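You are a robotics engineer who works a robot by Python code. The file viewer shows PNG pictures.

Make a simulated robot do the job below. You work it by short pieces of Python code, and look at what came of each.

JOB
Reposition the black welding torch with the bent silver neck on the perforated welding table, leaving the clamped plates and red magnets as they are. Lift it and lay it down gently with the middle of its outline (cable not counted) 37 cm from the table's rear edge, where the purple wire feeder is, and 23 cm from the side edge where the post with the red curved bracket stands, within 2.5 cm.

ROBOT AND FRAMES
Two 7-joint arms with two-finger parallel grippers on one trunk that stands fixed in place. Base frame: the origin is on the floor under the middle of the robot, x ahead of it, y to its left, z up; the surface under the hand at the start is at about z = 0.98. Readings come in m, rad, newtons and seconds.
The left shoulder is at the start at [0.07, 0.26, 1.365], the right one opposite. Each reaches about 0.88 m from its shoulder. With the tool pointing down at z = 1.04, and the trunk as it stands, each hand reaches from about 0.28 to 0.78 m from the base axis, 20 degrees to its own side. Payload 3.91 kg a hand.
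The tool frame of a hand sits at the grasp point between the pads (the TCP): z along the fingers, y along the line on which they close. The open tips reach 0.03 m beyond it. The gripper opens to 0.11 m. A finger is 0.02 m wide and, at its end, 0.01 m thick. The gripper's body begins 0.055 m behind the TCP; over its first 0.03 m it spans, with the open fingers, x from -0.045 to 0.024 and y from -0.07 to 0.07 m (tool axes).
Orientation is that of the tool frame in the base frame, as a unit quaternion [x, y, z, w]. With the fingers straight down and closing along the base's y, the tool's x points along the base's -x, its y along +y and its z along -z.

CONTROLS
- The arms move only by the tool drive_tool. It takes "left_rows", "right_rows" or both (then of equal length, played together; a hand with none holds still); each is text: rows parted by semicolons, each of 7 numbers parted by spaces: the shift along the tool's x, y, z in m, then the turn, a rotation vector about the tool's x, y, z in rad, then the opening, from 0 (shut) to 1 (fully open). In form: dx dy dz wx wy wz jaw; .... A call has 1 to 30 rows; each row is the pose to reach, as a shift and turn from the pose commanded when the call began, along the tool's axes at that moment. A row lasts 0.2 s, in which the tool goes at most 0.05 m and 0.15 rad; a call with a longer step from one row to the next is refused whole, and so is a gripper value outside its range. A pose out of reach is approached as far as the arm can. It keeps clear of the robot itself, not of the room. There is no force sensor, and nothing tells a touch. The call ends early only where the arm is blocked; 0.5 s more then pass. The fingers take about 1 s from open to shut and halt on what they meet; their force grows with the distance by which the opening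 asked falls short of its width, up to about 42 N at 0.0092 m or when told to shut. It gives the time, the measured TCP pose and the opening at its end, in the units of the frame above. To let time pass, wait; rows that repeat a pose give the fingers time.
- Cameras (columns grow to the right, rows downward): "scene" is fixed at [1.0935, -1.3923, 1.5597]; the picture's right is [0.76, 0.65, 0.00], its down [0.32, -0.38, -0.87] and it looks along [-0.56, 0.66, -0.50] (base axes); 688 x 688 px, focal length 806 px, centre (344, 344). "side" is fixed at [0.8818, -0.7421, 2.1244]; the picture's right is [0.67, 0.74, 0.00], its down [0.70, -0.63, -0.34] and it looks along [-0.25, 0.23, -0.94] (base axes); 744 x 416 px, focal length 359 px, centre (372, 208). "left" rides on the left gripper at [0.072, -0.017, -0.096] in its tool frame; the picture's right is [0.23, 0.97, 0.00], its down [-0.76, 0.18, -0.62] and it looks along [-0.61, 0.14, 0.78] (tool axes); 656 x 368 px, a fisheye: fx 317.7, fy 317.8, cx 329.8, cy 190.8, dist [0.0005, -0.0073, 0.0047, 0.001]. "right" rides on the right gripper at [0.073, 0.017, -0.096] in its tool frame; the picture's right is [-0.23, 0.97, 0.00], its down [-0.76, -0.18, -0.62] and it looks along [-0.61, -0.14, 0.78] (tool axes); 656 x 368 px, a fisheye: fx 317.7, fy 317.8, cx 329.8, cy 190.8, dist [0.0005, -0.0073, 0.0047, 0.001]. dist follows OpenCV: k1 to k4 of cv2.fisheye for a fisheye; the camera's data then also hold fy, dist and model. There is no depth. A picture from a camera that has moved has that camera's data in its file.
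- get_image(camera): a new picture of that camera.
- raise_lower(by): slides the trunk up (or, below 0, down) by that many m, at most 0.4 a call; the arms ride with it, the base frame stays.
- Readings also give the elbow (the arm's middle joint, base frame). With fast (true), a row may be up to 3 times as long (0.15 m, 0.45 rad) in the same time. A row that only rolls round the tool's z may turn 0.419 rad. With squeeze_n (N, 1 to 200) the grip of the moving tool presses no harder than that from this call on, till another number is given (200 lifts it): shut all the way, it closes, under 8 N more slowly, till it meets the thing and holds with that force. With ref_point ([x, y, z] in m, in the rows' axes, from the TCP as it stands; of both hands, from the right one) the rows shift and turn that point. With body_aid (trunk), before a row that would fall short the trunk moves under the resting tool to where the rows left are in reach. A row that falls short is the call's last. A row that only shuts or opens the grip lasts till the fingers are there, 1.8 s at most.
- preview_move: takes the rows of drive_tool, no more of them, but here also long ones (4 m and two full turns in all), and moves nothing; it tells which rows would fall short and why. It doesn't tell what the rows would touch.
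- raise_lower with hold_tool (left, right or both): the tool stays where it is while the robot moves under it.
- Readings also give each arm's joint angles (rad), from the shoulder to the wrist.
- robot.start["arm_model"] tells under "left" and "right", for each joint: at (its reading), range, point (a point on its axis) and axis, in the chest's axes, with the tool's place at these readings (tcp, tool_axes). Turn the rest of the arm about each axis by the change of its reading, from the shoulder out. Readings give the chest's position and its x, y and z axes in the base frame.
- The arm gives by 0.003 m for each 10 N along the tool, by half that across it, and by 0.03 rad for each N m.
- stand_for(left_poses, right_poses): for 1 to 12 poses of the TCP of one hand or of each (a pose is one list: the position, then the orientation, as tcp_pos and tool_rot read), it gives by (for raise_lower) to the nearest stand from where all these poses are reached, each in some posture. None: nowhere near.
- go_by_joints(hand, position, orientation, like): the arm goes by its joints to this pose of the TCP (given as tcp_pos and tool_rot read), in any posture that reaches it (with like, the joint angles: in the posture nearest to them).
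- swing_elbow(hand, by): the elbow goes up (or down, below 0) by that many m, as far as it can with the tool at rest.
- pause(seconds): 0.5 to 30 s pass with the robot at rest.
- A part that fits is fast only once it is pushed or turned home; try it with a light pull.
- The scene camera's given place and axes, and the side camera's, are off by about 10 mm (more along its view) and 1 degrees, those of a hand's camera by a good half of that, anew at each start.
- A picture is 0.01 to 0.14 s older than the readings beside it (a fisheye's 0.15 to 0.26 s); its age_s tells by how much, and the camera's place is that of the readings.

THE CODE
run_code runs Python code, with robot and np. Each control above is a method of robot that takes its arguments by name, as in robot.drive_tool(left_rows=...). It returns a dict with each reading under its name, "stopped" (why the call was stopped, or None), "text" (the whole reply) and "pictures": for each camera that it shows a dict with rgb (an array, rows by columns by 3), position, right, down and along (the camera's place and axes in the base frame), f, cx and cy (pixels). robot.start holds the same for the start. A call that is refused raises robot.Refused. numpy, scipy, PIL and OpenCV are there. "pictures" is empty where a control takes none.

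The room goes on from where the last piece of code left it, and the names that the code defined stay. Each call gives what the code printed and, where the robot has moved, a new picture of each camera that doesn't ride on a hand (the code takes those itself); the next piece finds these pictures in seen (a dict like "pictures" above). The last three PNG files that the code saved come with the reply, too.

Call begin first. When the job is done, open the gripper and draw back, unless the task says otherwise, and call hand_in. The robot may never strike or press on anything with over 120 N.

Request:
begin()

```text
The code runs in /workdir/runs/start0.
time: 0.0
left_tcp_pos: [0.4566, -0.0337, 1.2858]
left_tool_rot: [0.0, 1.0, 0.0, 0.0]
left_width: 0.11
left_joint angles: [2.45, -0.162, -2.196, 1.7, -0.663, 0.766, -2.766]
left_elbow: [0.3187, 0.1735, 1.639]
right_tcp_pos: [0.4337, -0.4614, 1.229]
right_tool_rot: [0.001, 1.0, 0.001, 0.001]
right_width: 0.1096
right_joint angles: [-0.497, 2.272, 0.354, 2.0, -1.075, 0.442, 2.414]
right_elbow: [0.2146, -0.5416, 1.5713]
trunk travel left (down, up): [-0.875, 0.065]
chest position: [0.0007, 0.0004, 1.3674]
chest axes: [[1.0, 0.0, -0.0001], [0.0, 1.0, 0.0002], [0.0001, -0.0002, 1.0]]
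at 0 s; pictures: scene, side
```

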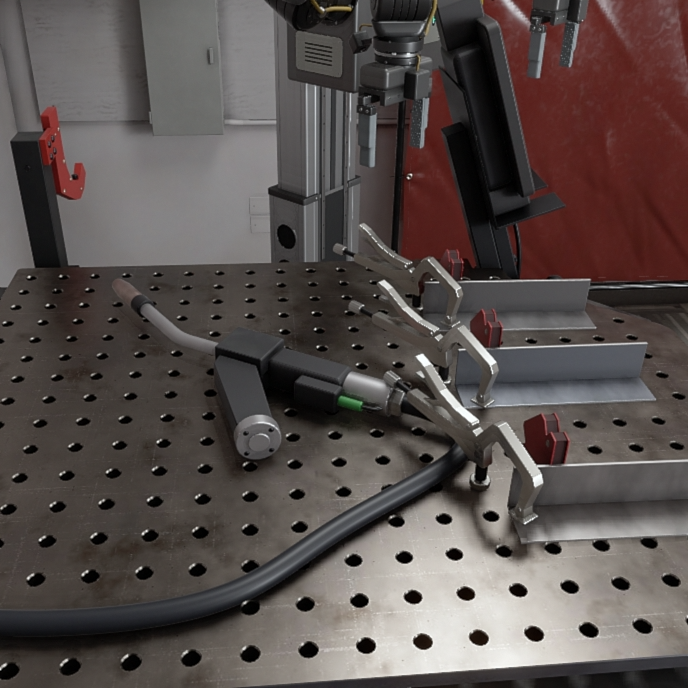

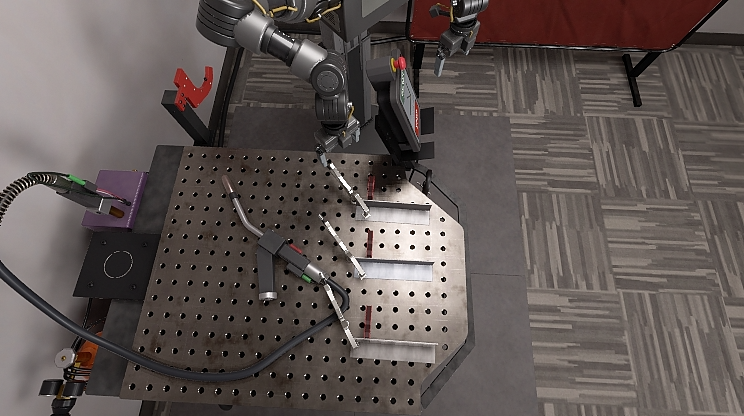

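```python
from PIL import Image
import cv2, os
print(robot.start.keys())
P=robot.start['pictures']
for k,v in P.items():
    print(k,{a:b for a,b in v.items() if a!='rgb'})
def save(name,rgb,box=None,s=1):
    im=Image.fromarray(np.asarray(rgb).astype(np.uint8))
    if box: im=im.crop(box)
    im=im.resize((int(im.width*s),int(im.height*s)),Image.LANCZOS)
    im.save(name)
save('side0.png',P['side']['rgb'],(60,100,500,416),3)
r=robot.get_image(camera='right'); R0=r['pictures']['right']
print({a:b for a,b in R0.items() if a!='rgb'})
save('right0.png',R0['rgb'],None,2)
l=robot.get_image(camera='left'); L0=l['pictures']['left']
save('left0.png',L0['rgb'],None,2)
print(robot.start['arm_model'])
```

```text
dict_keys(['stopped', 'text', 'time', 'left_tcp_pos', 'left_tool_rot', 'left_width', 'left_joint angles', 'left_elbow', 'right_tcp_pos', 'right_tool_rot', 'right_width', 'right_joint angles', 'right_elbow', 'trunk travel left (down, up)', 'chest position', 'chest axes', 'pictures', 'arm_model'])
scene {'position': array([ 1.0935, -1.3923,  1.5597]), 'right': array([0.7634, 0.6459, 0.    ]), 'down': array([ 0.3206, -0.379 , -0.8681]), 'along': array([-0.5607,  0.6627, -0.4964]), 'f': 806.4, 'cx': 344.0, 'cy': 344.0, 'age_s': 0.092}
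right {'position': array([ 0.3604, -0.4447,  1.3236]), 'right': array([2.275e-01, 9.737e-01, 8.000e-04]), 'down': array([ 0.7618, -0.1785,  0.6227]), 'along': array([ 0.6065, -0.1411, -0.7825]), 'f': 317.7, 'cx': 329.8, 'cy': 190.8, 'fy': 317.8, 'dist': array([ 0.0005, -0.0073,  0.0047,  0.001 ]), 'model': 'fisheye', 'age_s': 0.184}
left {'position': array([ 0.3832, -0.0512,  1.3803]), 'right': array([-2.267e-01,  9.740e-01, -7.000e-04]), 'down': array([0.7625, 0.1778, 0.6221]), 'along': array([ 0.6061,  0.1406, -0.7829]), 'f': 317.7, 'cx': 329.8, 'cy': 190.8, 'fy': 317.8, 'dist': array([ 0.0005, -0.0073,  0.0047,  0.001 ]), 'model': 'fisheye', 'age_s': 0.202}
side {'position': array([ 0.8818, -0.7421,  2.1244]), 'right': array([0.6722, 0.7404, 0.    ]), 'down': array([ 0.6953, -0.6312, -0.3437]), 'along': array([-0.2545,  0.231 , -0.9391]), 'f': 359.1, 'cx': 372.0, 'cy': 208.0, 'age_s': 0.115}
{'position': array([ 0.3604, -0.4447,  1.3236]), 'right': array([2.275e-01, 9.737e-01, 8.000e-04]), 'down': array([ 0.7618, -0.1785,  0.6227]), 'along': array([ 0.6065, -0.1411, -0.7825]), 'f': 317.7, 'cx': 329.8, 'cy': 190.8, 'fy': 317.8, 'dist': array([ 0.0005, -0.0073,  0.0047,  0.001 ]), 'model': 'fisheye', 'age_s': 0.184}
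{'left': {'at': [2.45044, -0.16284, -2.19597, 1.70013, -0.66253, 0.76585, -2.76635], 'range': [[-1.15192, 2.96706], [-0.40143, 2.56563], [-2.56563, 2.56563], [0.03491, 2.51327], [-1.46608, 1.46608], [-2.00713, 2.00713], [-3.00197, 3.00197]], 'point': [[0.0698, 0.1881, -0.003], [0.0698, 0.2605, -0.003], [0.1412, 0.2421, 0.0833], [0.3191, 0.1744, 0.2701], [0.4056, -0.0131, 0.1597], [0.4556, -0.0328, 0.1038], [0.4556, -0.0328, 0.0488]], 'axis': [[0.0, -1.0, 0.0002], [-0.7706, 0.0002, 0.6373], [-0.6289, 0.1619, -0.7605], [0.6853, 0.5775, -0.4437], [-0.671, 0.2638, -0.6929], [0.3662, 0.9305, -0.0003], [0.0004, 0.0002, 1.0]], 'slides': [False, False, False, False, False, False, False], 'tcp': [0.4556, -0.0328, -0.0862], 'tool_axes': [[-1.0, -0.0003, 0.0004], [-0.0003, 1.0, -0.0002], [-0.0004, -0.0002, -1.0]]}, 'right': {'at': [-0.49672, 2.2719, 0.35465, 1.99945, -1.07512, 0.44104, 2.41344], 'range': [[-1.15192, 2.96706], [-0.40143, 2.56563], [-2.56563, 2.56563], [0.03491, 2.51327], [-1.46608, 1.46608], [-2.00713, 2.00713], [-3.00197, 3.00197]], 'point': [[0.0698, -0.1875, -0.0029], [0.0698, -0.2598, -0.0029], [0.1047, -0.3465, 0.0616], [0.2156, -0.542, 0.2052], [0.4076, -0.4397, 0.1186], [0.4323, -0.4617, 0.0485], [0.4323, -0.4617, -0.0065]], 'axis': [[0.0, -1.0, 0.0002], [-0.8792, 0.0001, 0.4764], [0.3073, -0.764, 0.5673], [0.0361, 0.6051, 0.7953], [0.6748, -0.6017, 0.4272], [0.6656, 0.7463, -0.0001], [0.0002, -0.0003, -1.0]], 'slides': [False, False, False, False, False, False, False], 'tcp': [0.4323, -0.4618, -0.1415], 'tool_axes': [[-1.0, 0.0001, -0.0002], [0.0001, 1.0, -0.0003], [0.0002, -0.0003, -1.0]]}}
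at 0 s; pictures: side0.png, right0.png, left0.png
```

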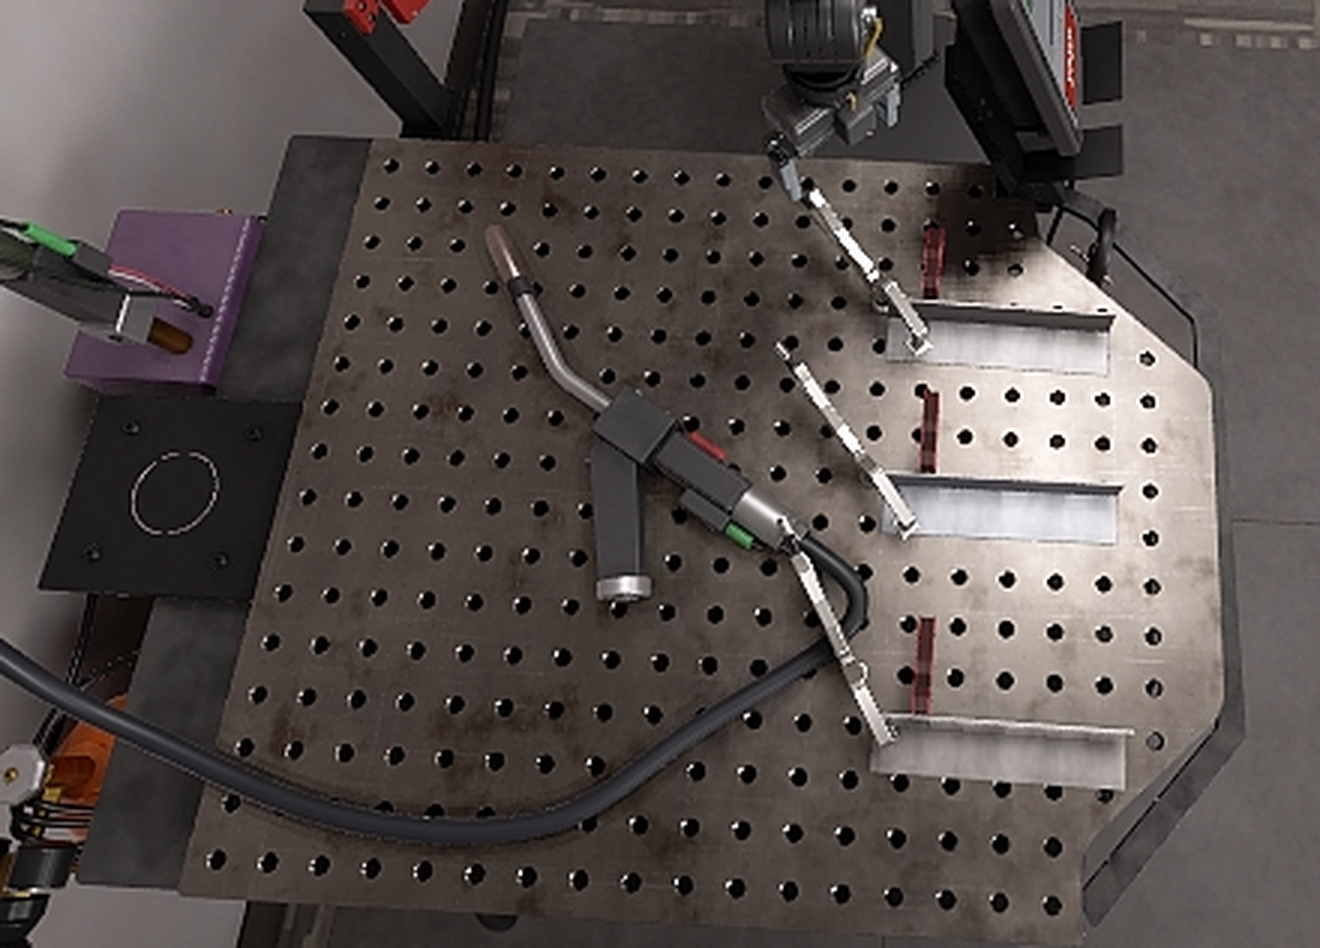

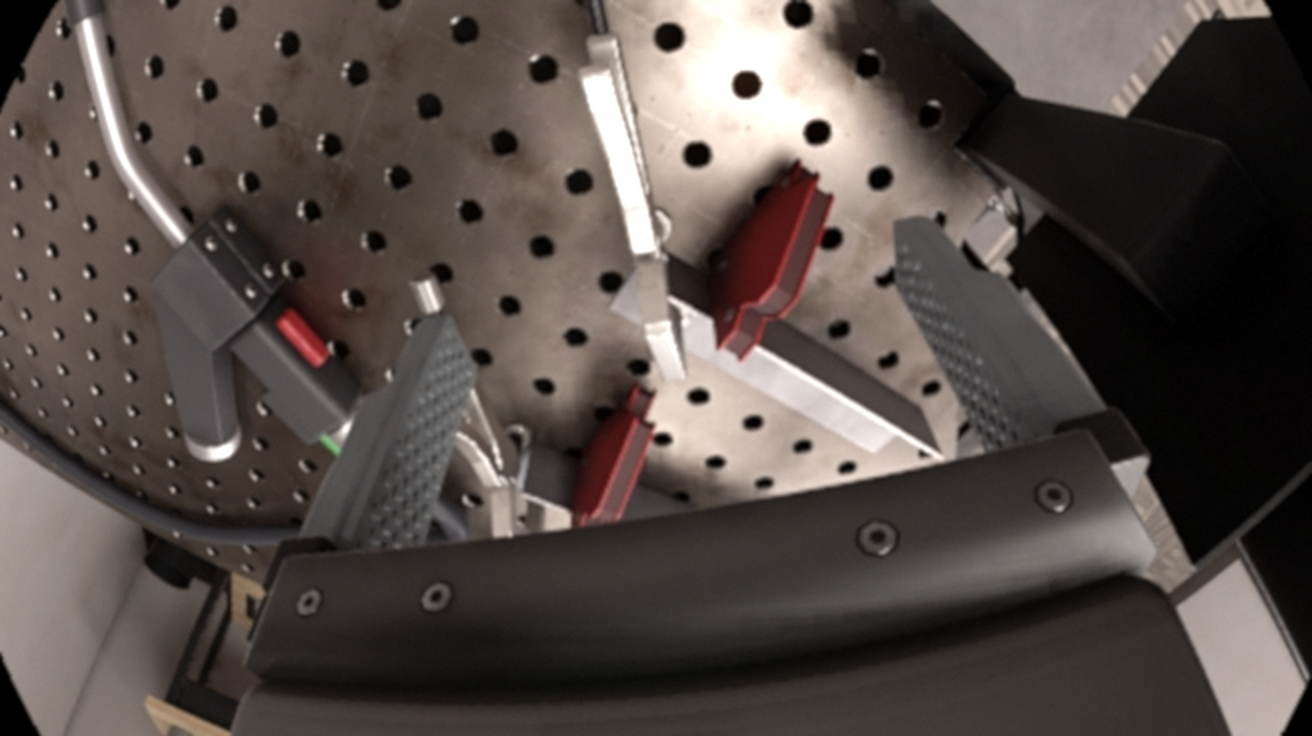

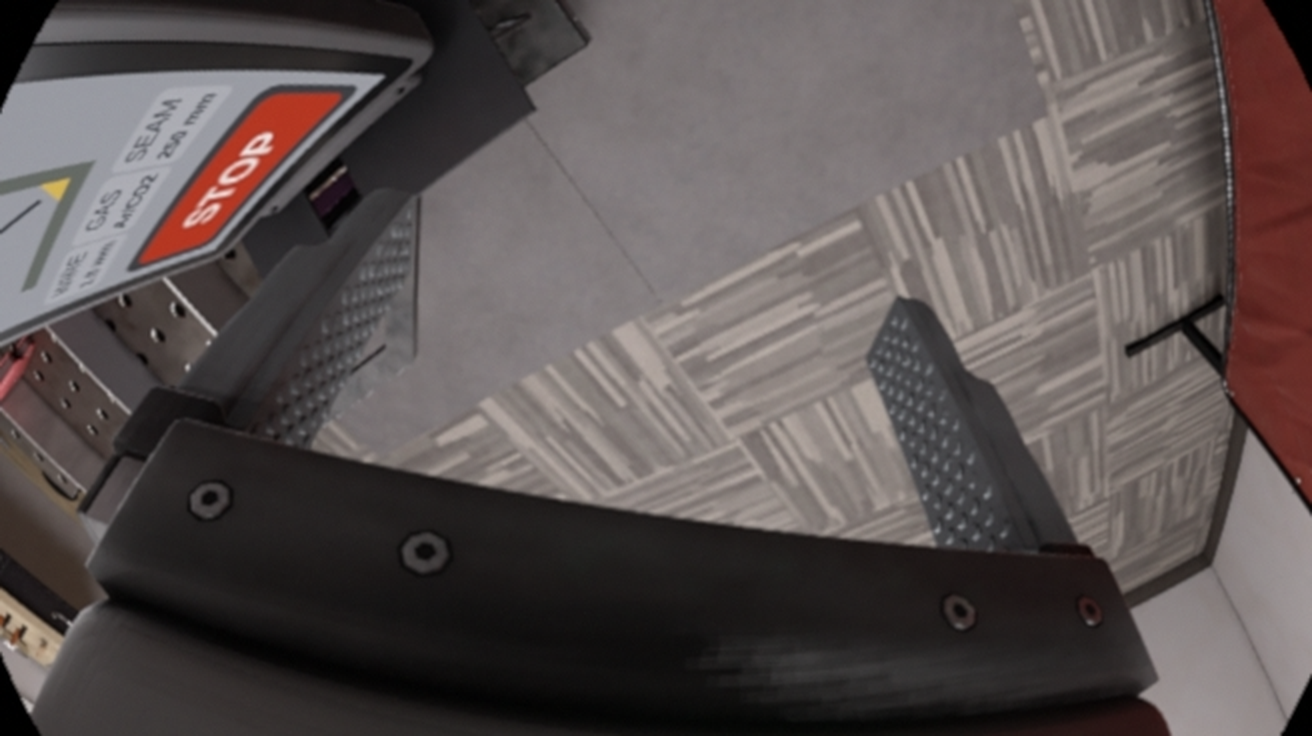

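```python
from scipy.spatial.transform import Rotation as Rot
def proj(c,X):
    X=np.asarray(X,float); d=X-np.asarray(c['position'])
    x=d@np.asarray(c['right']); y=d@np.asarray(c['down']); z=d@np.asarray(c['along'])
    if c.get('model')=='fisheye':
        r=np.hypot(x,y); th=np.arctan2(r,z); k=c['dist']
        td=th*(1+k[0]*th**2+k[1]*th**4+k[2]*th**6+k[3]*th**8)
        s=td/np.maximum(r,1e-9)
        return np.stack([c['cx']+c['f']*x*s,c['cy']+c['fy']*y*s],-1)
    z=np.where(z>1e-3,z,1e-3)
    return np.stack([c['cx']+c['f']*x/z,c['cy']+c['f']*y/z],-1)
def ray(c,uv):
    uv=np.asarray(uv,float)
    a=(uv[...,0]-c['cx'])/c['f']; b=(uv[...,1]-c['cy'])/c.get('fy',c['f'])
    if c.get('model')=='fisheye':
        td=np.hypot(a,b); th=td.copy(); k=c['dist']
        for i in range(12):
            th=td/(1+k[0]*th**2+k[1]*th**4+k[2]*th**6+k[3]*th**8)
        s=np.sin(th)/np.maximum(td,1e-9); x,y,z=a*s,b*s,np.cos(th)
    else: x,y,z=a,b,np.ones_like(a)
    d=x[...,None]*np.asarray(c['right'])+y[...,None]*np.asarray(c['down'])+z[...,None]*np.asarray(c['along'])
    return d/np.linalg.norm(d,axis=-1,keepdims=True)
def onz(c,uv,z):
    d=ray(c,uv); p=np.asarray(c['position'])
    t=(z-p[2])/d[...,2]
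    return p+d*t[...,None]
def tri(obs):
    A=np.zeros((3,3)); b=np.zeros(3)
    for c,uv in obs:
        d=ray(c,np.array(uv,float)); M=np.eye(3)-np.outer(d,d); A+=M; b+=M@np.asarray(c['position'])
    X=np.linalg.solve(A,b)
    return X,[np.round(proj(c,X)-np.array(uv),1) for c,uv in obs]
SC=P['scene']; SD=P['side']
for nm,uv in dict(c_rear_post=(60+372/3,100+141/3),c_rear_far=(60+180/3,100+893/3),c_front_post=(60+1000/3,100+163/3),c_front_far=(60+1085/3,100+932/3),dark_post=(60+292/3,100+136/3),dark_far=(60+78/3,100+884/3),tip=(60+493/3,100+228/3)).items():
    print(nm,onz(SD,uv,0.98))
print(onz(SC,(20,268),0.98))
def top(c,z,x0,x1,y0,y1,res=0.001):
    # rows: x ; cols: y
    xs=np.arange(x0,x1,res); ys=np.arange(y0,y1,res)
    Y,X=np.meshgrid(ys,xs)
    uv=proj(c,np.stack([X,Y,np.full_like(X,z)],-1)).astype(np.float32)
    return cv2.remap(np.asarray(c['rgb']).astype(np.uint8),uv[...,0],uv[...,1],cv2.INTER_CUBIC)
save('t_side.png',top(SD,0.98,-0.1,1.3,-1.4,0.0,0.0012))
save('t_scene.png',top(SC,0.98,-0.1,1.3,-1.4,0.0,0.0012))
save('t_right.png',top(R0,0.98,-0.1,1.3,-1.4,0.0,0.0012))
```

```text
c_rear_post [-0.05964919 -0.80629153  0.98      ]
c_rear_far [ 0.51520536 -1.37725229  0.98      ]
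c_front_post [ 0.47124366 -0.26600483  0.98      ]
c_front_far [ 1.11498787 -0.76515719  0.98      ]
dark_post [-0.13053852 -0.87416743  0.98      ]
dark_far [ 0.44315507 -1.44525764  0.98      ]
tip [ 0.13495469 -0.76378566  0.98      ]
[-0.16163709 -0.77859301  0.98      ]
at 0 s; pictures: t_side.png, t_scene.png, t_right.png
```

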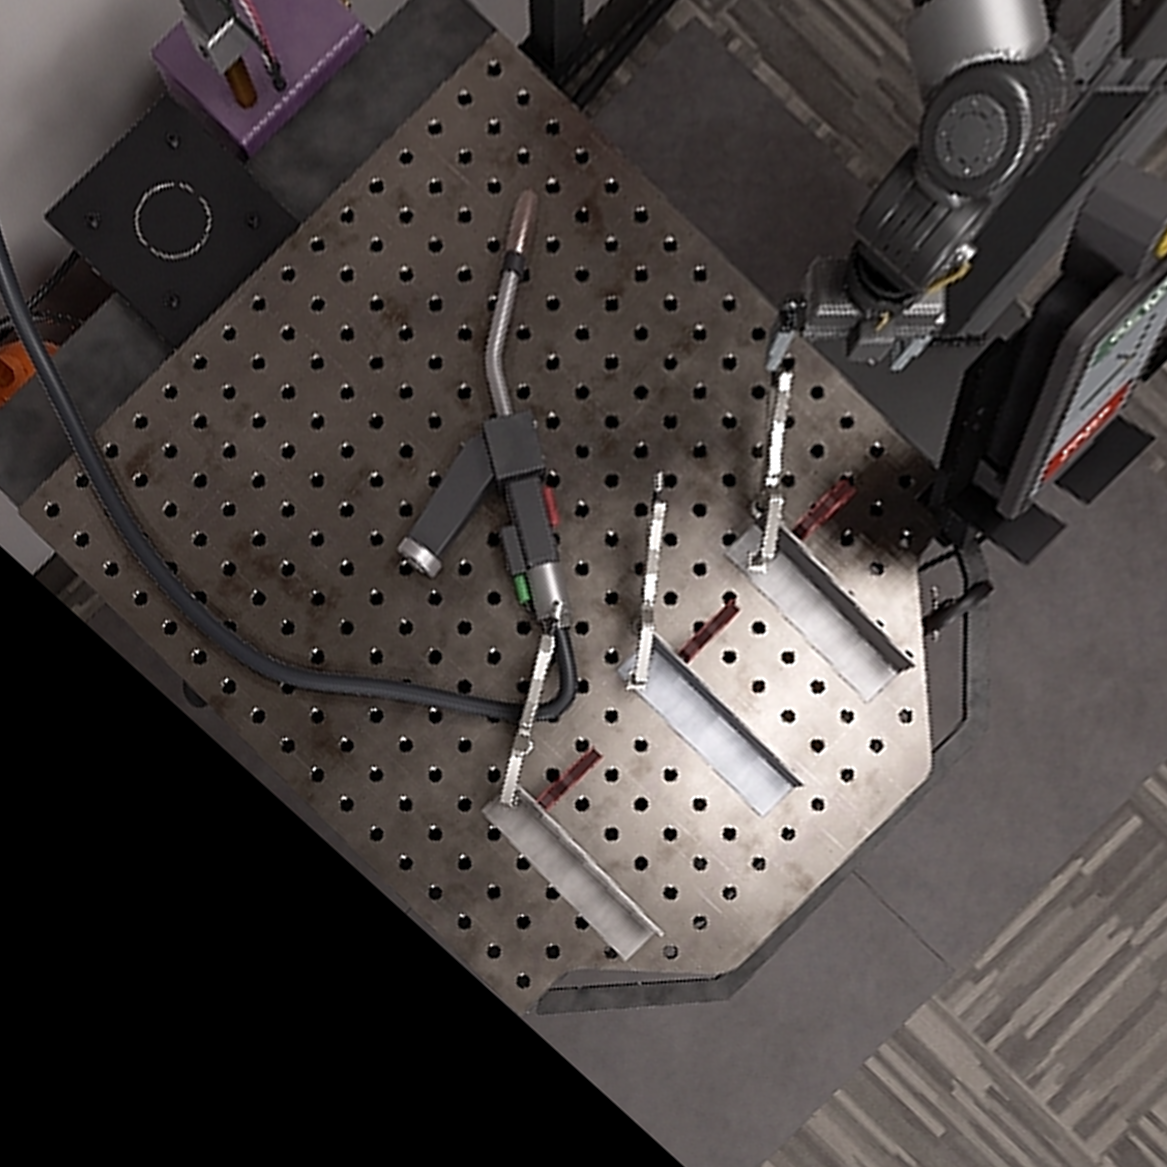

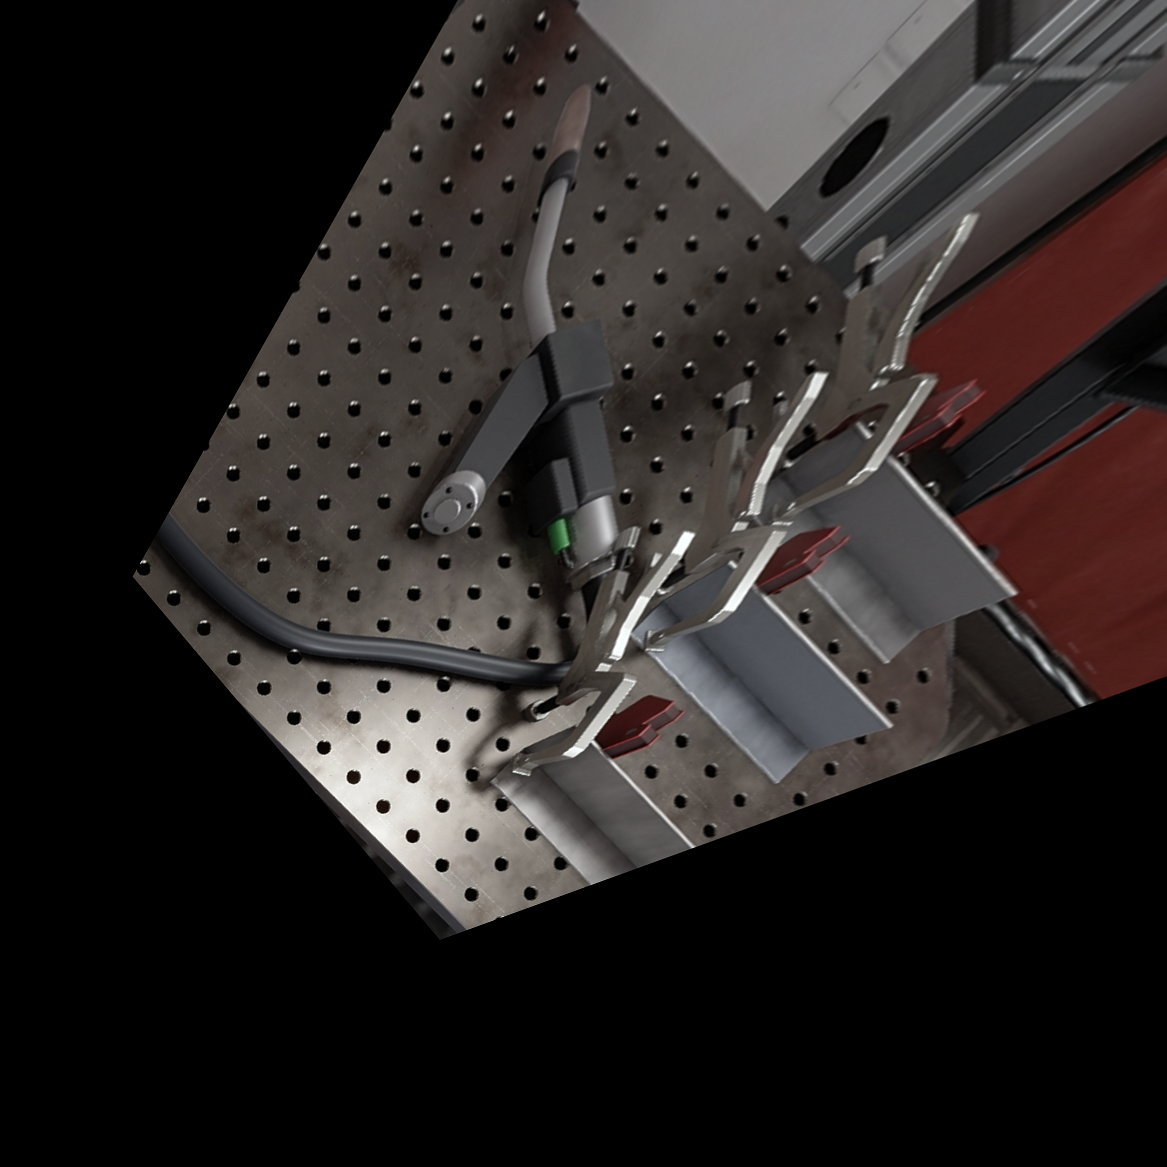

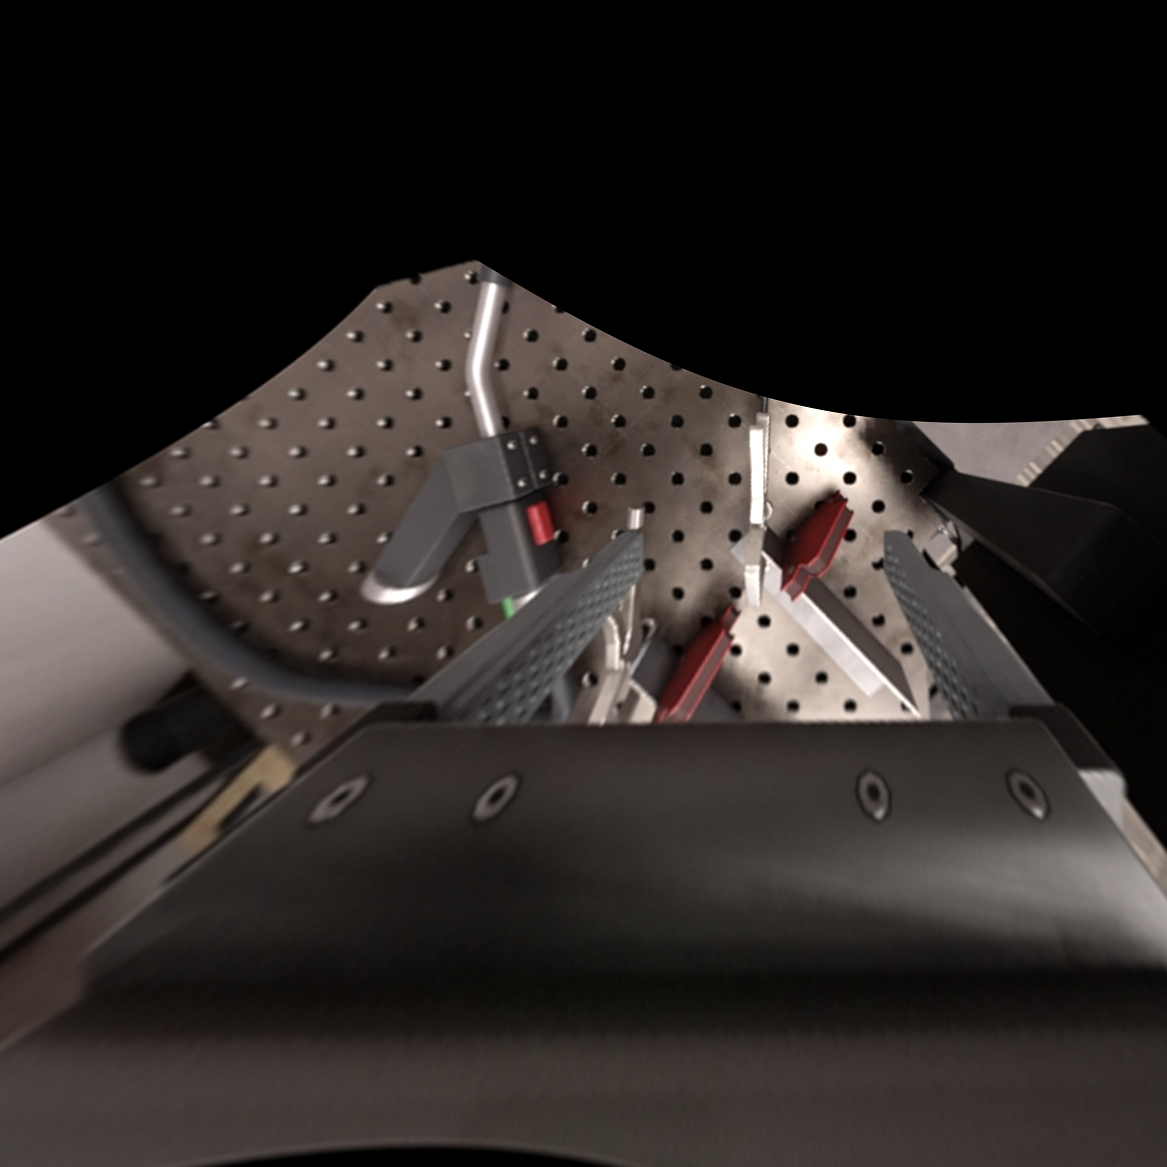

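```python
save('z1.png',SC['rgb'],(0,90,200,340),5)
save('z2.png',SC['rgb'],(90,220,560,520),3)
save('z3.png',SD['rgb'],(60,50,260,330),4)
```

```text
at 0 s; pictures: z1.png, z2.png, z3.png
```

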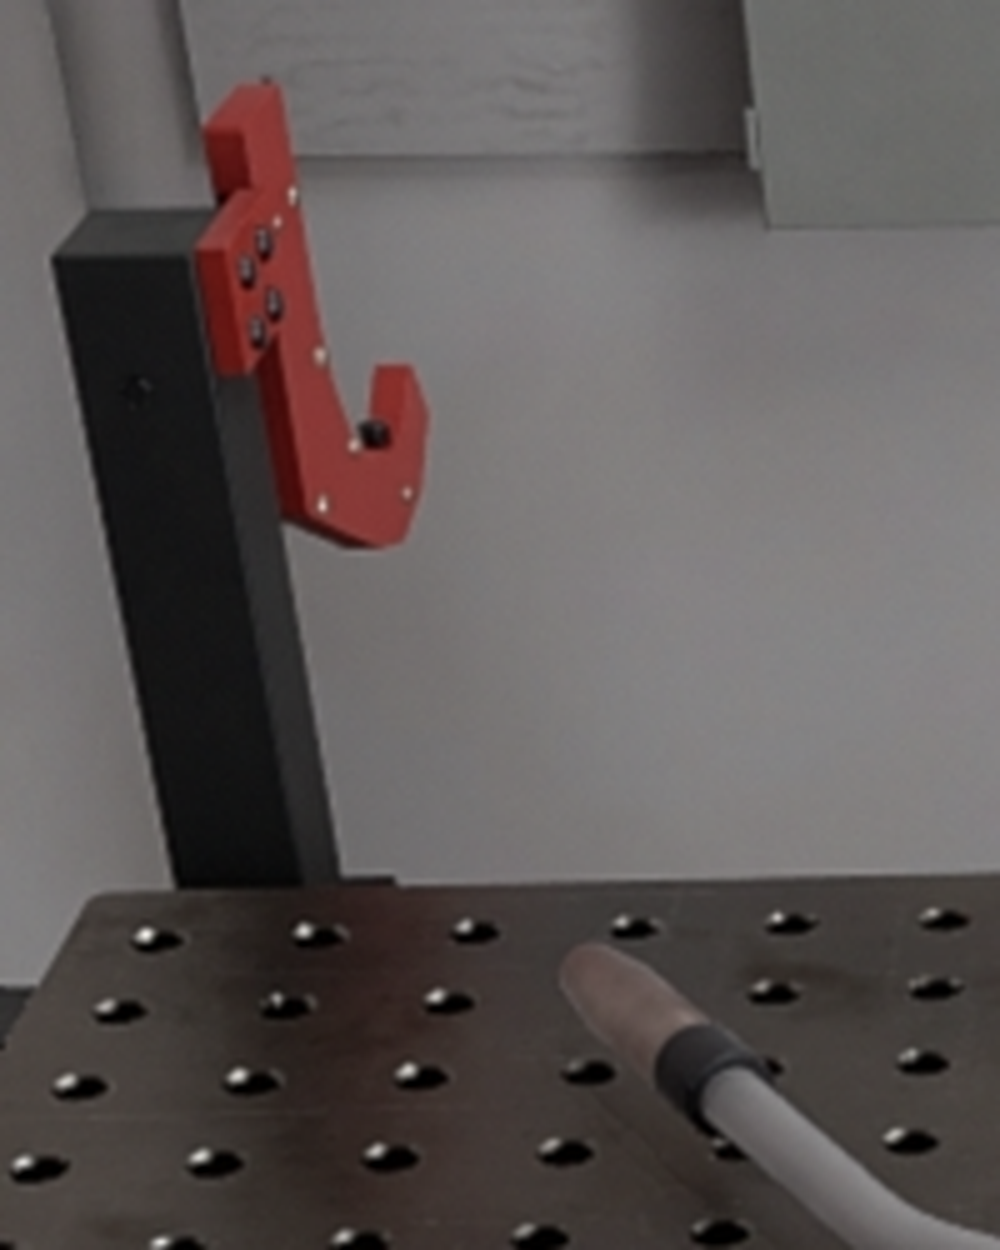

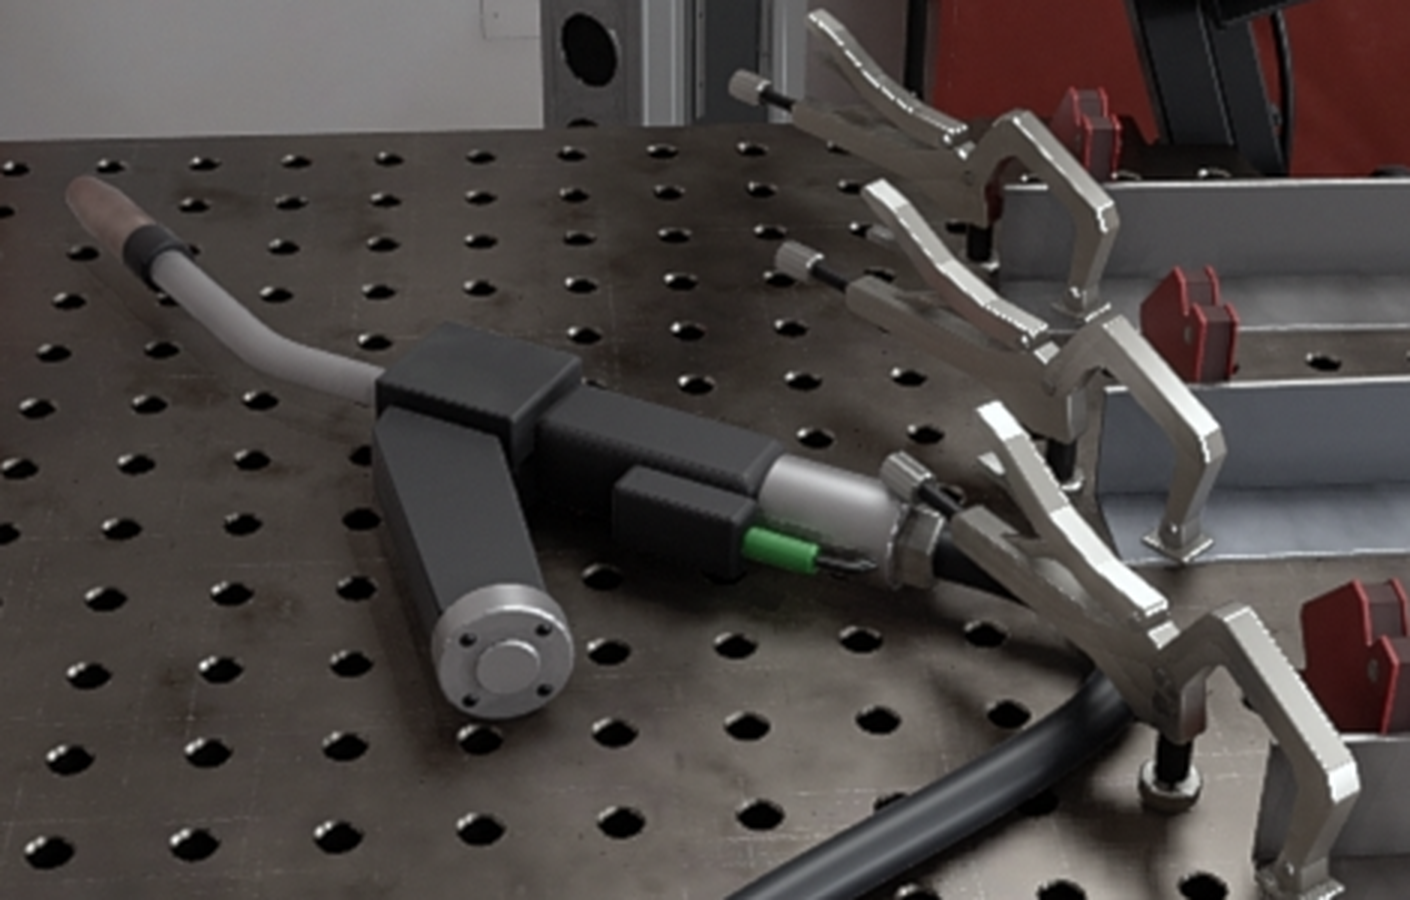

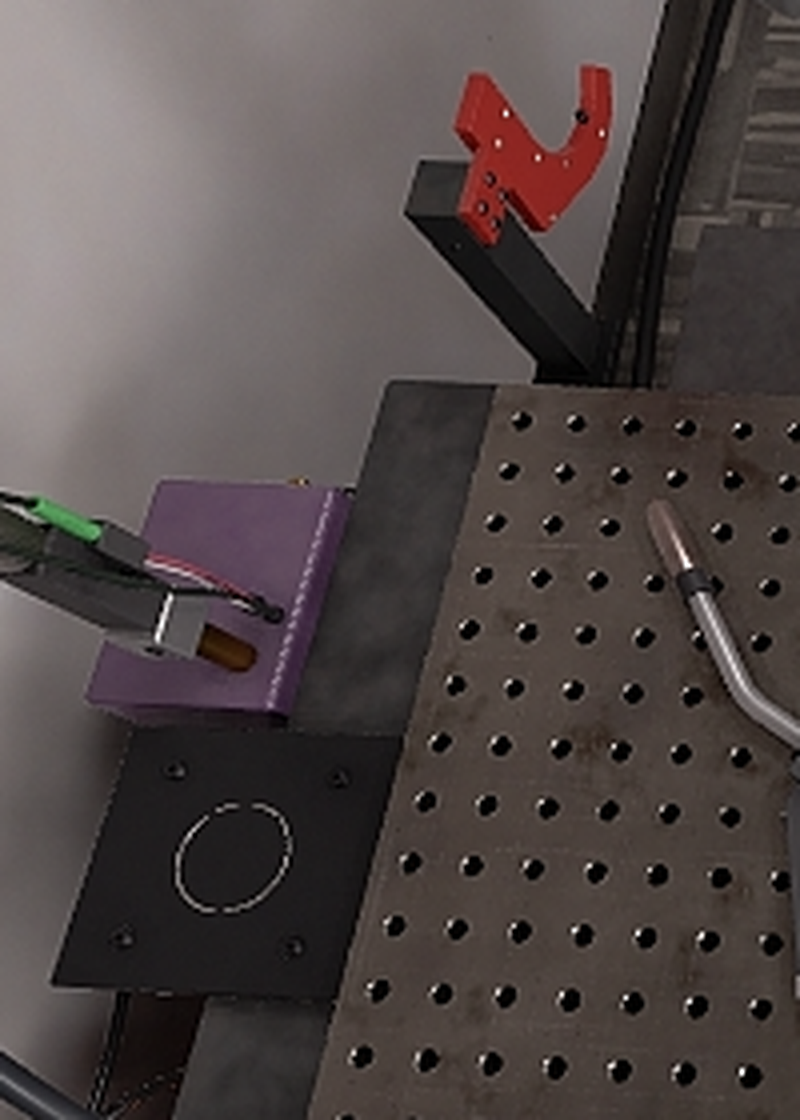

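```python
from scipy.optimize import least_squares
from scipy import ndimage as ndi
# table frame T=(x0,y0,yaw,z): origin at hole (0,0); u to the front, v away from the post side
def t2b(T,uvh):
    uvh=np.asarray(uvh,float); a=T[2]
    eu=np.array([np.cos(a),np.sin(a),0]); ev=np.array([np.sin(a),-np.cos(a),0])
    h=uvh[...,2:3] if uvh.shape[-1]==3 else 0*uvh[...,:1]
    return np.array([T[0],T[1],T[3]])+uvh[...,0:1]*eu+uvh[...,1:2]*ev+h*np.array([0,0,1.])
def b2t(T,X):
    X=np.asarray(X,float); a=T[2]
    eu=np.array([np.cos(a),np.sin(a),0]); ev=np.array([np.sin(a),-np.cos(a),0])
    d=X-np.array([T[0],T[1],T[3]])
    return np.stack([d@eu,d@ev,d[...,2]],-1)
def adj(c,p):
    c=dict(c); R=Rot.from_rotvec(p[3:6]).as_matrix()
    c['position']=np.asarray(c['position'])+p[:3]
    for k in('right','down','along'): c[k]=R@np.asarray(c[k])
    return c
def ttop(c,T,h=0,u0=-0.1,u1=1.0,v0=-0.1,v1=0.85,res=0.001):
    U,V=np.meshgrid(np.arange(u0,u1,res),np.arange(v0,v1,res))
    uv=proj(c,t2b(T,np.stack([U,V,np.full_like(U,h)],-1))).astype(np.float32)
    return cv2.remap(np.asarray(c['rgb']).astype(np.uint8),uv[...,0],uv[...,1],cv2.INTER_CUBIC)
def holes(c,T,rad=0.012,thr=0.45):
    res=0.001;u0=v0=-0.1
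    im=ttop(c,T).astype(np.float32); g=im.mean(-1)
    bg=cv2.medianBlur(g.astype(np.uint8),41).astype(np.float32)+2
    d=np.clip(np.abs(g-bg)/bg/0.45,0,1).astype(np.float32)
    yy,xx=np.mgrid[-15:16,-15:16]; r=np.hypot(xx,yy)
    k=((r<=8)/np.sum(r<=8)-((r>10)&(r<=15))/np.sum((r>10)&(r<=15))).astype(np.float32)
    s=cv2.filter2D(d,-1,k); out=[]
    n=int(rad/res)
    for i in range(18):
        for j in range(15):
            a=int(round((i*.05-u0)/res)); b=int(round((j*.05-v0)/res))
            w=s[b-n:b+n+1,a-n:a+n+1]; m=np.unravel_index(w.argmax(),w.shape)
            if w.max()<thr or min(m)==0 or max(m)==2*n: continue
            ww=np.clip(w-0.8*w.max(),0,None); cy_,cx_=ndi.center_of_mass(ww)
            u=(a-n+cx_)*res+u0; v=(b-n+cy_)*res+v0
            px=proj(c,t2b(T,[u,v]))
            H,W=c['rgb'].shape[:2]
            if 6<px[0]<W-6 and 6<px[1]<H-6: out.append((i*.05,j*.05,px[0],px[1]))
    return np.array(out)
def fitcam(c,T,obs,p0=np.zeros(6)):
    X=t2b(T,obs[:,:2])
    f=lambda p:np.r_[(proj(adj(c,p),X)-obs[:,2:]).ravel(),p[:3]/0.03,p[3:]/0.05]
    r=least_squares(f,p0,loss='soft_l1',f_scale=0.5)
    e=np.linalg.norm(r.fun[:-6].reshape(-1,2),axis=1)
    return r.x,np.median(e),len(e)
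T=np.array([-0.0196,-0.8084,np.pi/4,0.98])
o=holes(SD,T); p,e,n=fitcam(SD,T,o); print(p,e,n); SDc=adj(SD,p)
man=np.array([(0,0,31,277.6),(0.05,0,63.6,276.8),(0,0.15,7.6,323.4),(0.1,0.15,78,321.2)])
for px in [(31,277.6),(106.3,503.7),(296.7,487.3),(339.7,269.7),(9,670),(535,633)]:
    print(px,b2t(T,onz(SC,px,0.98)))
save('a.png',ttop(SDc,T)); save('b.png',ttop(SC,T)); save('c.png',ttop(R0,T))
```

```text
[ 1.27069836e-03 -3.06317455e-04  5.97423576e-04 -2.72555531e-05
  1.42552130e-03  4.95377127e-04] 0.1433524994178571 212
(31, 277.6) [-0.05045325 -0.07979185  0.        ]
(106.3, 503.7) [0.17487592 0.5133298  0.        ]
(296.7, 487.3) [0.37984469 0.50321342 0.        ]
(339.7, 269.7) [ 0.47250677 -0.06839712  0.        ]
(9, 670) [0.12890138 0.72133487 0.        ]
(535, 633) [0.58479766 0.72033756 0.        ]
at 0 s; pictures: a.png, b.png, c.png
```

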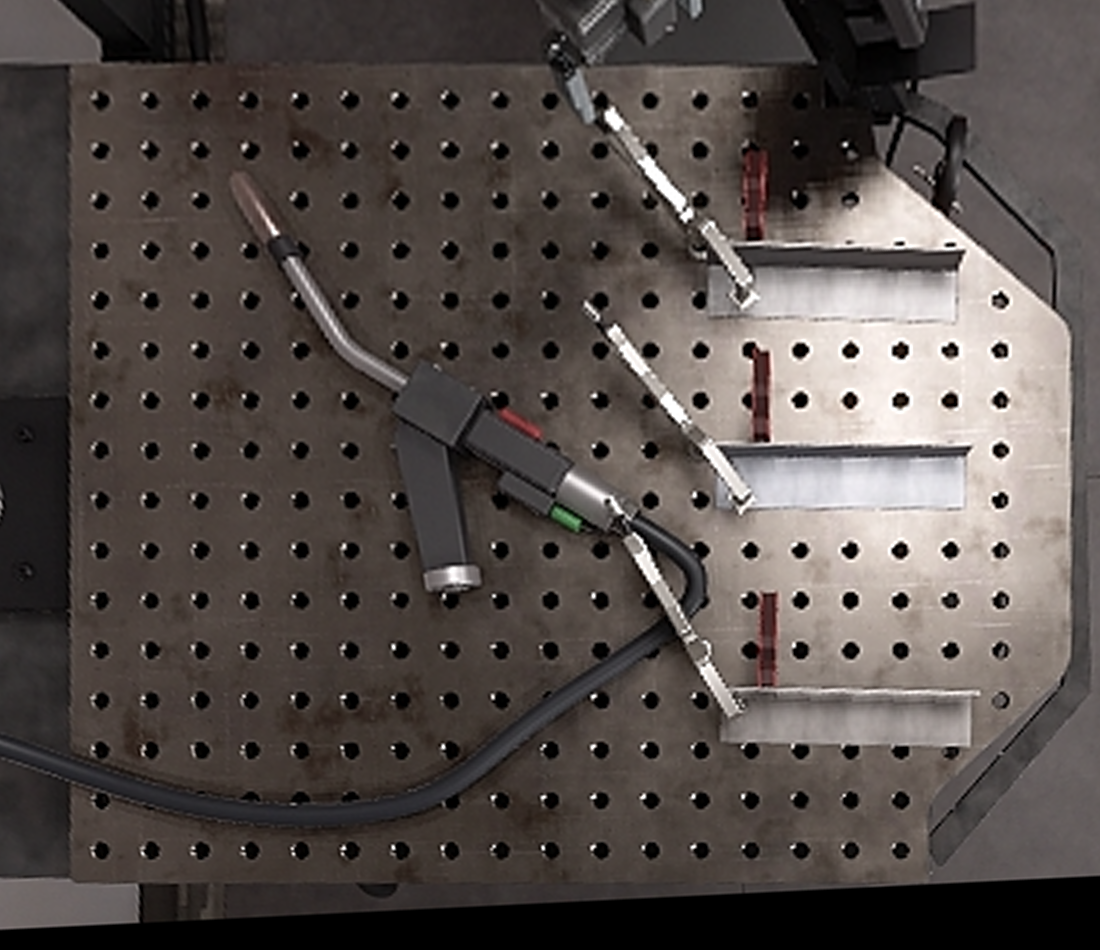

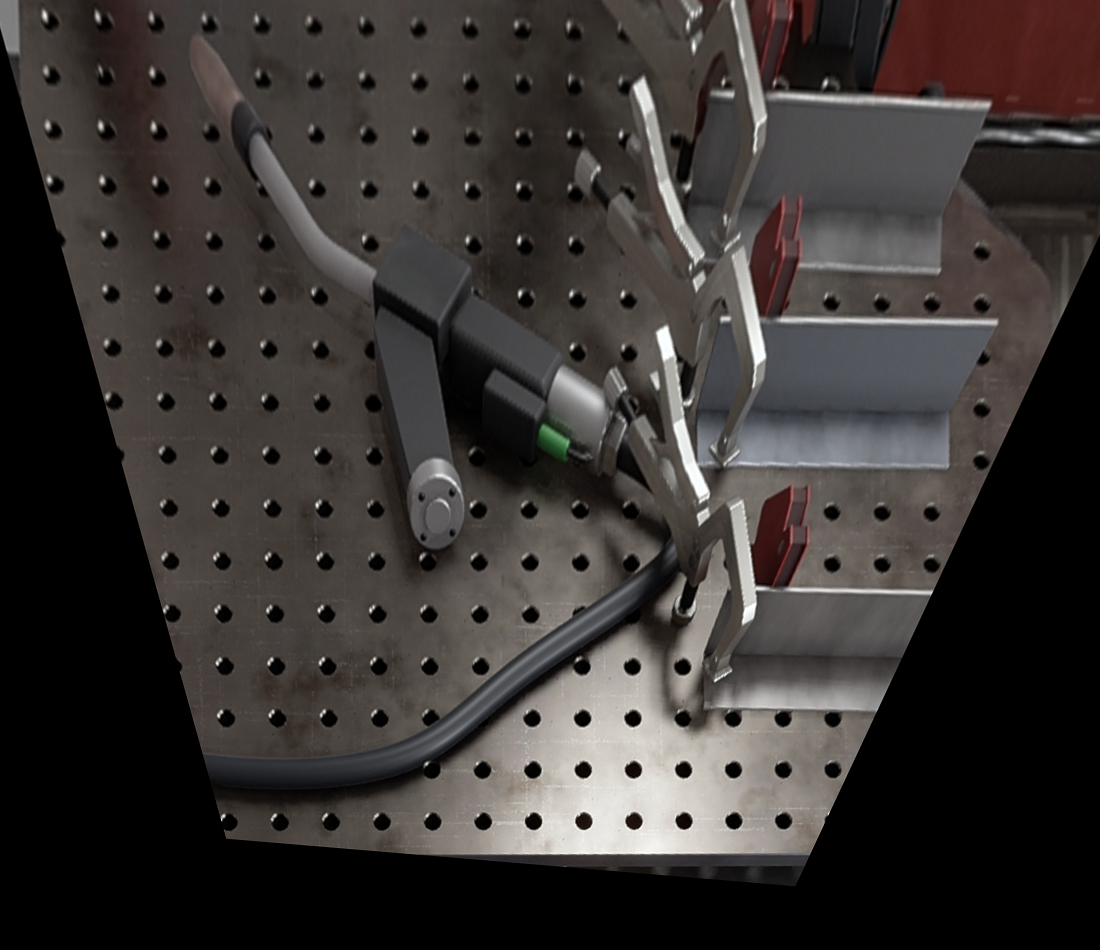

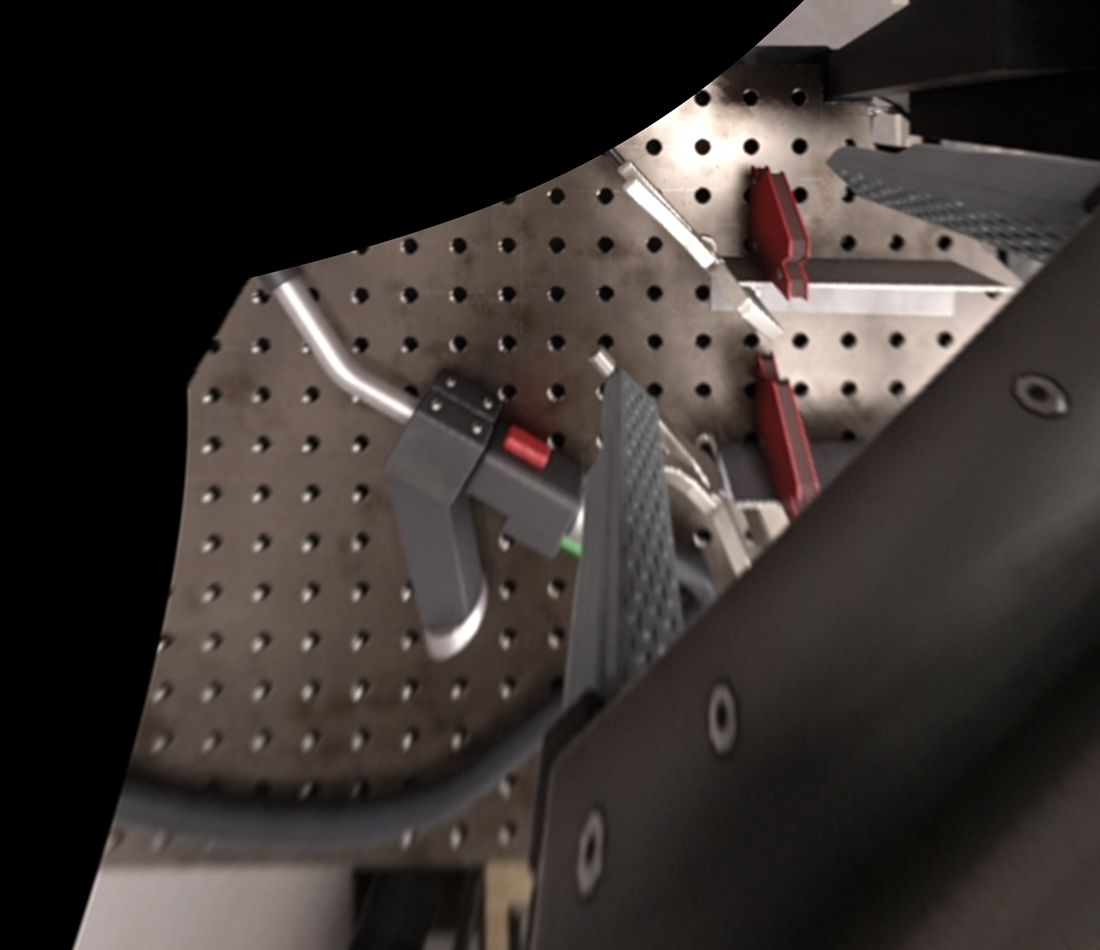

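```python
man=np.array([(0,0,31,277.6),(0.15,0.75,9,670),(0.6,0.75,535,633),(0.5,0,339.7,269.7),(0.2,0.55,106.3,503.7)])
p,e,n=fitcam(SC,T,man); print(p,e,n)
for it in range(2):
    o=holes(adj(SC,p),T); p,e,n=fitcam(SC,T,o,p); print(p,e,n)
pSC=p; SCc=adj(SC,p); oSC=o
oSD=holes(SDc,T)
p=np.zeros(6)
for it in range(3):
    o=holes(adj(R0,p),T,thr=0.4); p,e,n=fitcam(R0,T,o,p); print(p,e,n)
R0c=adj(R0,p)
def s3(x,y): return (60+(x+.5)/3-.5,100+(y+.5)/3-.5)
def c3(x,y): return (90+(x+.5)/3-.5,220+(y+.5)/3-.5)
def r2(x,y): return ((x+.5)/2-.5,(y+.5)/2-.5)
pts={
'tip':[(SCc,c3(80,188)),(SDc,s3(493,231))],
'clamp1_top':[(SCc,c3(818,14)),(SDc,s3(814,192)),(R0c,r2(595,70))],
'clamp2_top':[(SCc,c3(878,184)),(SDc,s3(799,364))],
'clamp3_top':[(SCc,c3(990,406)),(SDc,s3(797,558))],
'clamp2_knob':[(SCc,c3(795,258)),(SDc,s3(782,349)),(R0c,r2(428,295))],
'clamp3_knob':[(SCc,c3(905,472)),(SDc,s3(785,527))],
'blockA':[(SCc,c3(447,325)),(SDc,s3(629,391)),(R0c,r2(197,242))],
'blockB':[(SCc,c3(580,358)),(SDc,s3(676,423)),(R0c,r2(256,313))],
'blockC':[(SCc,c3(512,420)),(SDc,s3(644,462)),(R0c,r2(218,347))],
'blockD':[(SCc,c3(378,380)),(SDc,s3(594,428)),(R0c,r2(153,283))],
'green':[(SCc,c3(780,548)),(SDc,s3(740,536))],
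'bracket':[(SCc,(53,106)),(SDc,(180,68))],
}
for k,v in pts.items():
    X,e=tri(v); print(k,np.round(b2t(T,X),3),np.round(X,3),e)
save('a.png',ttop(SDc,T,0.03,0.05,0.75,0.0,0.65,0.0006)); save('b.png',ttop(SCc,T))
```

```text
[ 0.00622765 -0.01090286  0.00184191 -0.00010874 -0.0271571  -0.01834828] 0.3461224024409509 5
[ 0.00795471 -0.00875388  0.00253936 -0.00164382 -0.02643889 -0.01685513] 0.22237136699936194 148
[ 0.00804829 -0.00866375  0.00264129 -0.00180554 -0.02640656 -0.01680486] 0.22231649557276328 148
[-0.0009954  -0.00765972  0.00929983  0.00836378  0.00044062 -0.00235121] 0.6071747685067495 78
[-0.00237326 -0.00714298  0.00937512  0.00717922 -0.00336671 -0.00340761] 0.4795319049753563 116
[-0.00240179 -0.00715304  0.00937666  0.00719517 -0.0034241  -0.00337467] 0.4781459070095395 116
tip [0.153 0.095 0.033] [ 0.155 -0.767  1.013] [array([0.9, 0.4]), array([-0.4, -0.1])]
clamp1_top [0.525 0.065 0.107] [ 0.398 -0.483  1.087] [array([-0.6,  0.1]), array([-0.2, -0. ]), array([1.7, 1.1])]
clamp2_top [0.529 0.26  0.107] [ 0.538 -0.619  1.087] [array([-0.6, -0.2]), array([0.2, 0.1])]
clamp3_top [0.544 0.454 0.11 ] [ 0.686 -0.744  1.09 ] [array([-0., -0.]), array([-0., -0.])]
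clamp2_knob [0.5   0.229 0.055] [ 0.495 -0.617  1.035] [array([ 1.6, -0.8]), array([-0.3,  0.4]), array([-0.7, -1.6])]
clamp3_knob [0.521 0.416 0.056] [ 0.643 -0.734  1.036] [array([0.7, 0.2]), array([-0.3, -0.1])]
blockA [0.34  0.277 0.049] [ 0.417 -0.764  1.029] [array([2.1, 2.2]), array([-0.3, -0.8]), array([-1.7,  0.6])]
blockB [0.396 0.31  0.049] [ 0.479 -0.748  1.029] [array([0.5, 1.9]), array([-0.1, -0.9]), array([-0.7,  1.3])]
blockC [0.368 0.355 0.048] [ 0.491 -0.799  1.028] [array([2., 1.]), array([-0.2, -0.2]), array([-1.3, -0.3])]
blockD [0.311 0.323 0.052] [ 0.428 -0.817  1.032] [array([1.2, 0.2]), array([-0.4, -0. ]), array([-0.1, -0.2])]
green [0.471 0.423 0.027] [ 0.613 -0.774  1.007] [array([0.7, 0.2]), array([-0.3, -0.1])]
bracket [ 0.032 -0.192  0.224] [-0.133 -0.65   1.204] [array([0.2, 0.1]), array([-0.1, -0. ])]
at 0 s; pictures: a.png, b.png
```

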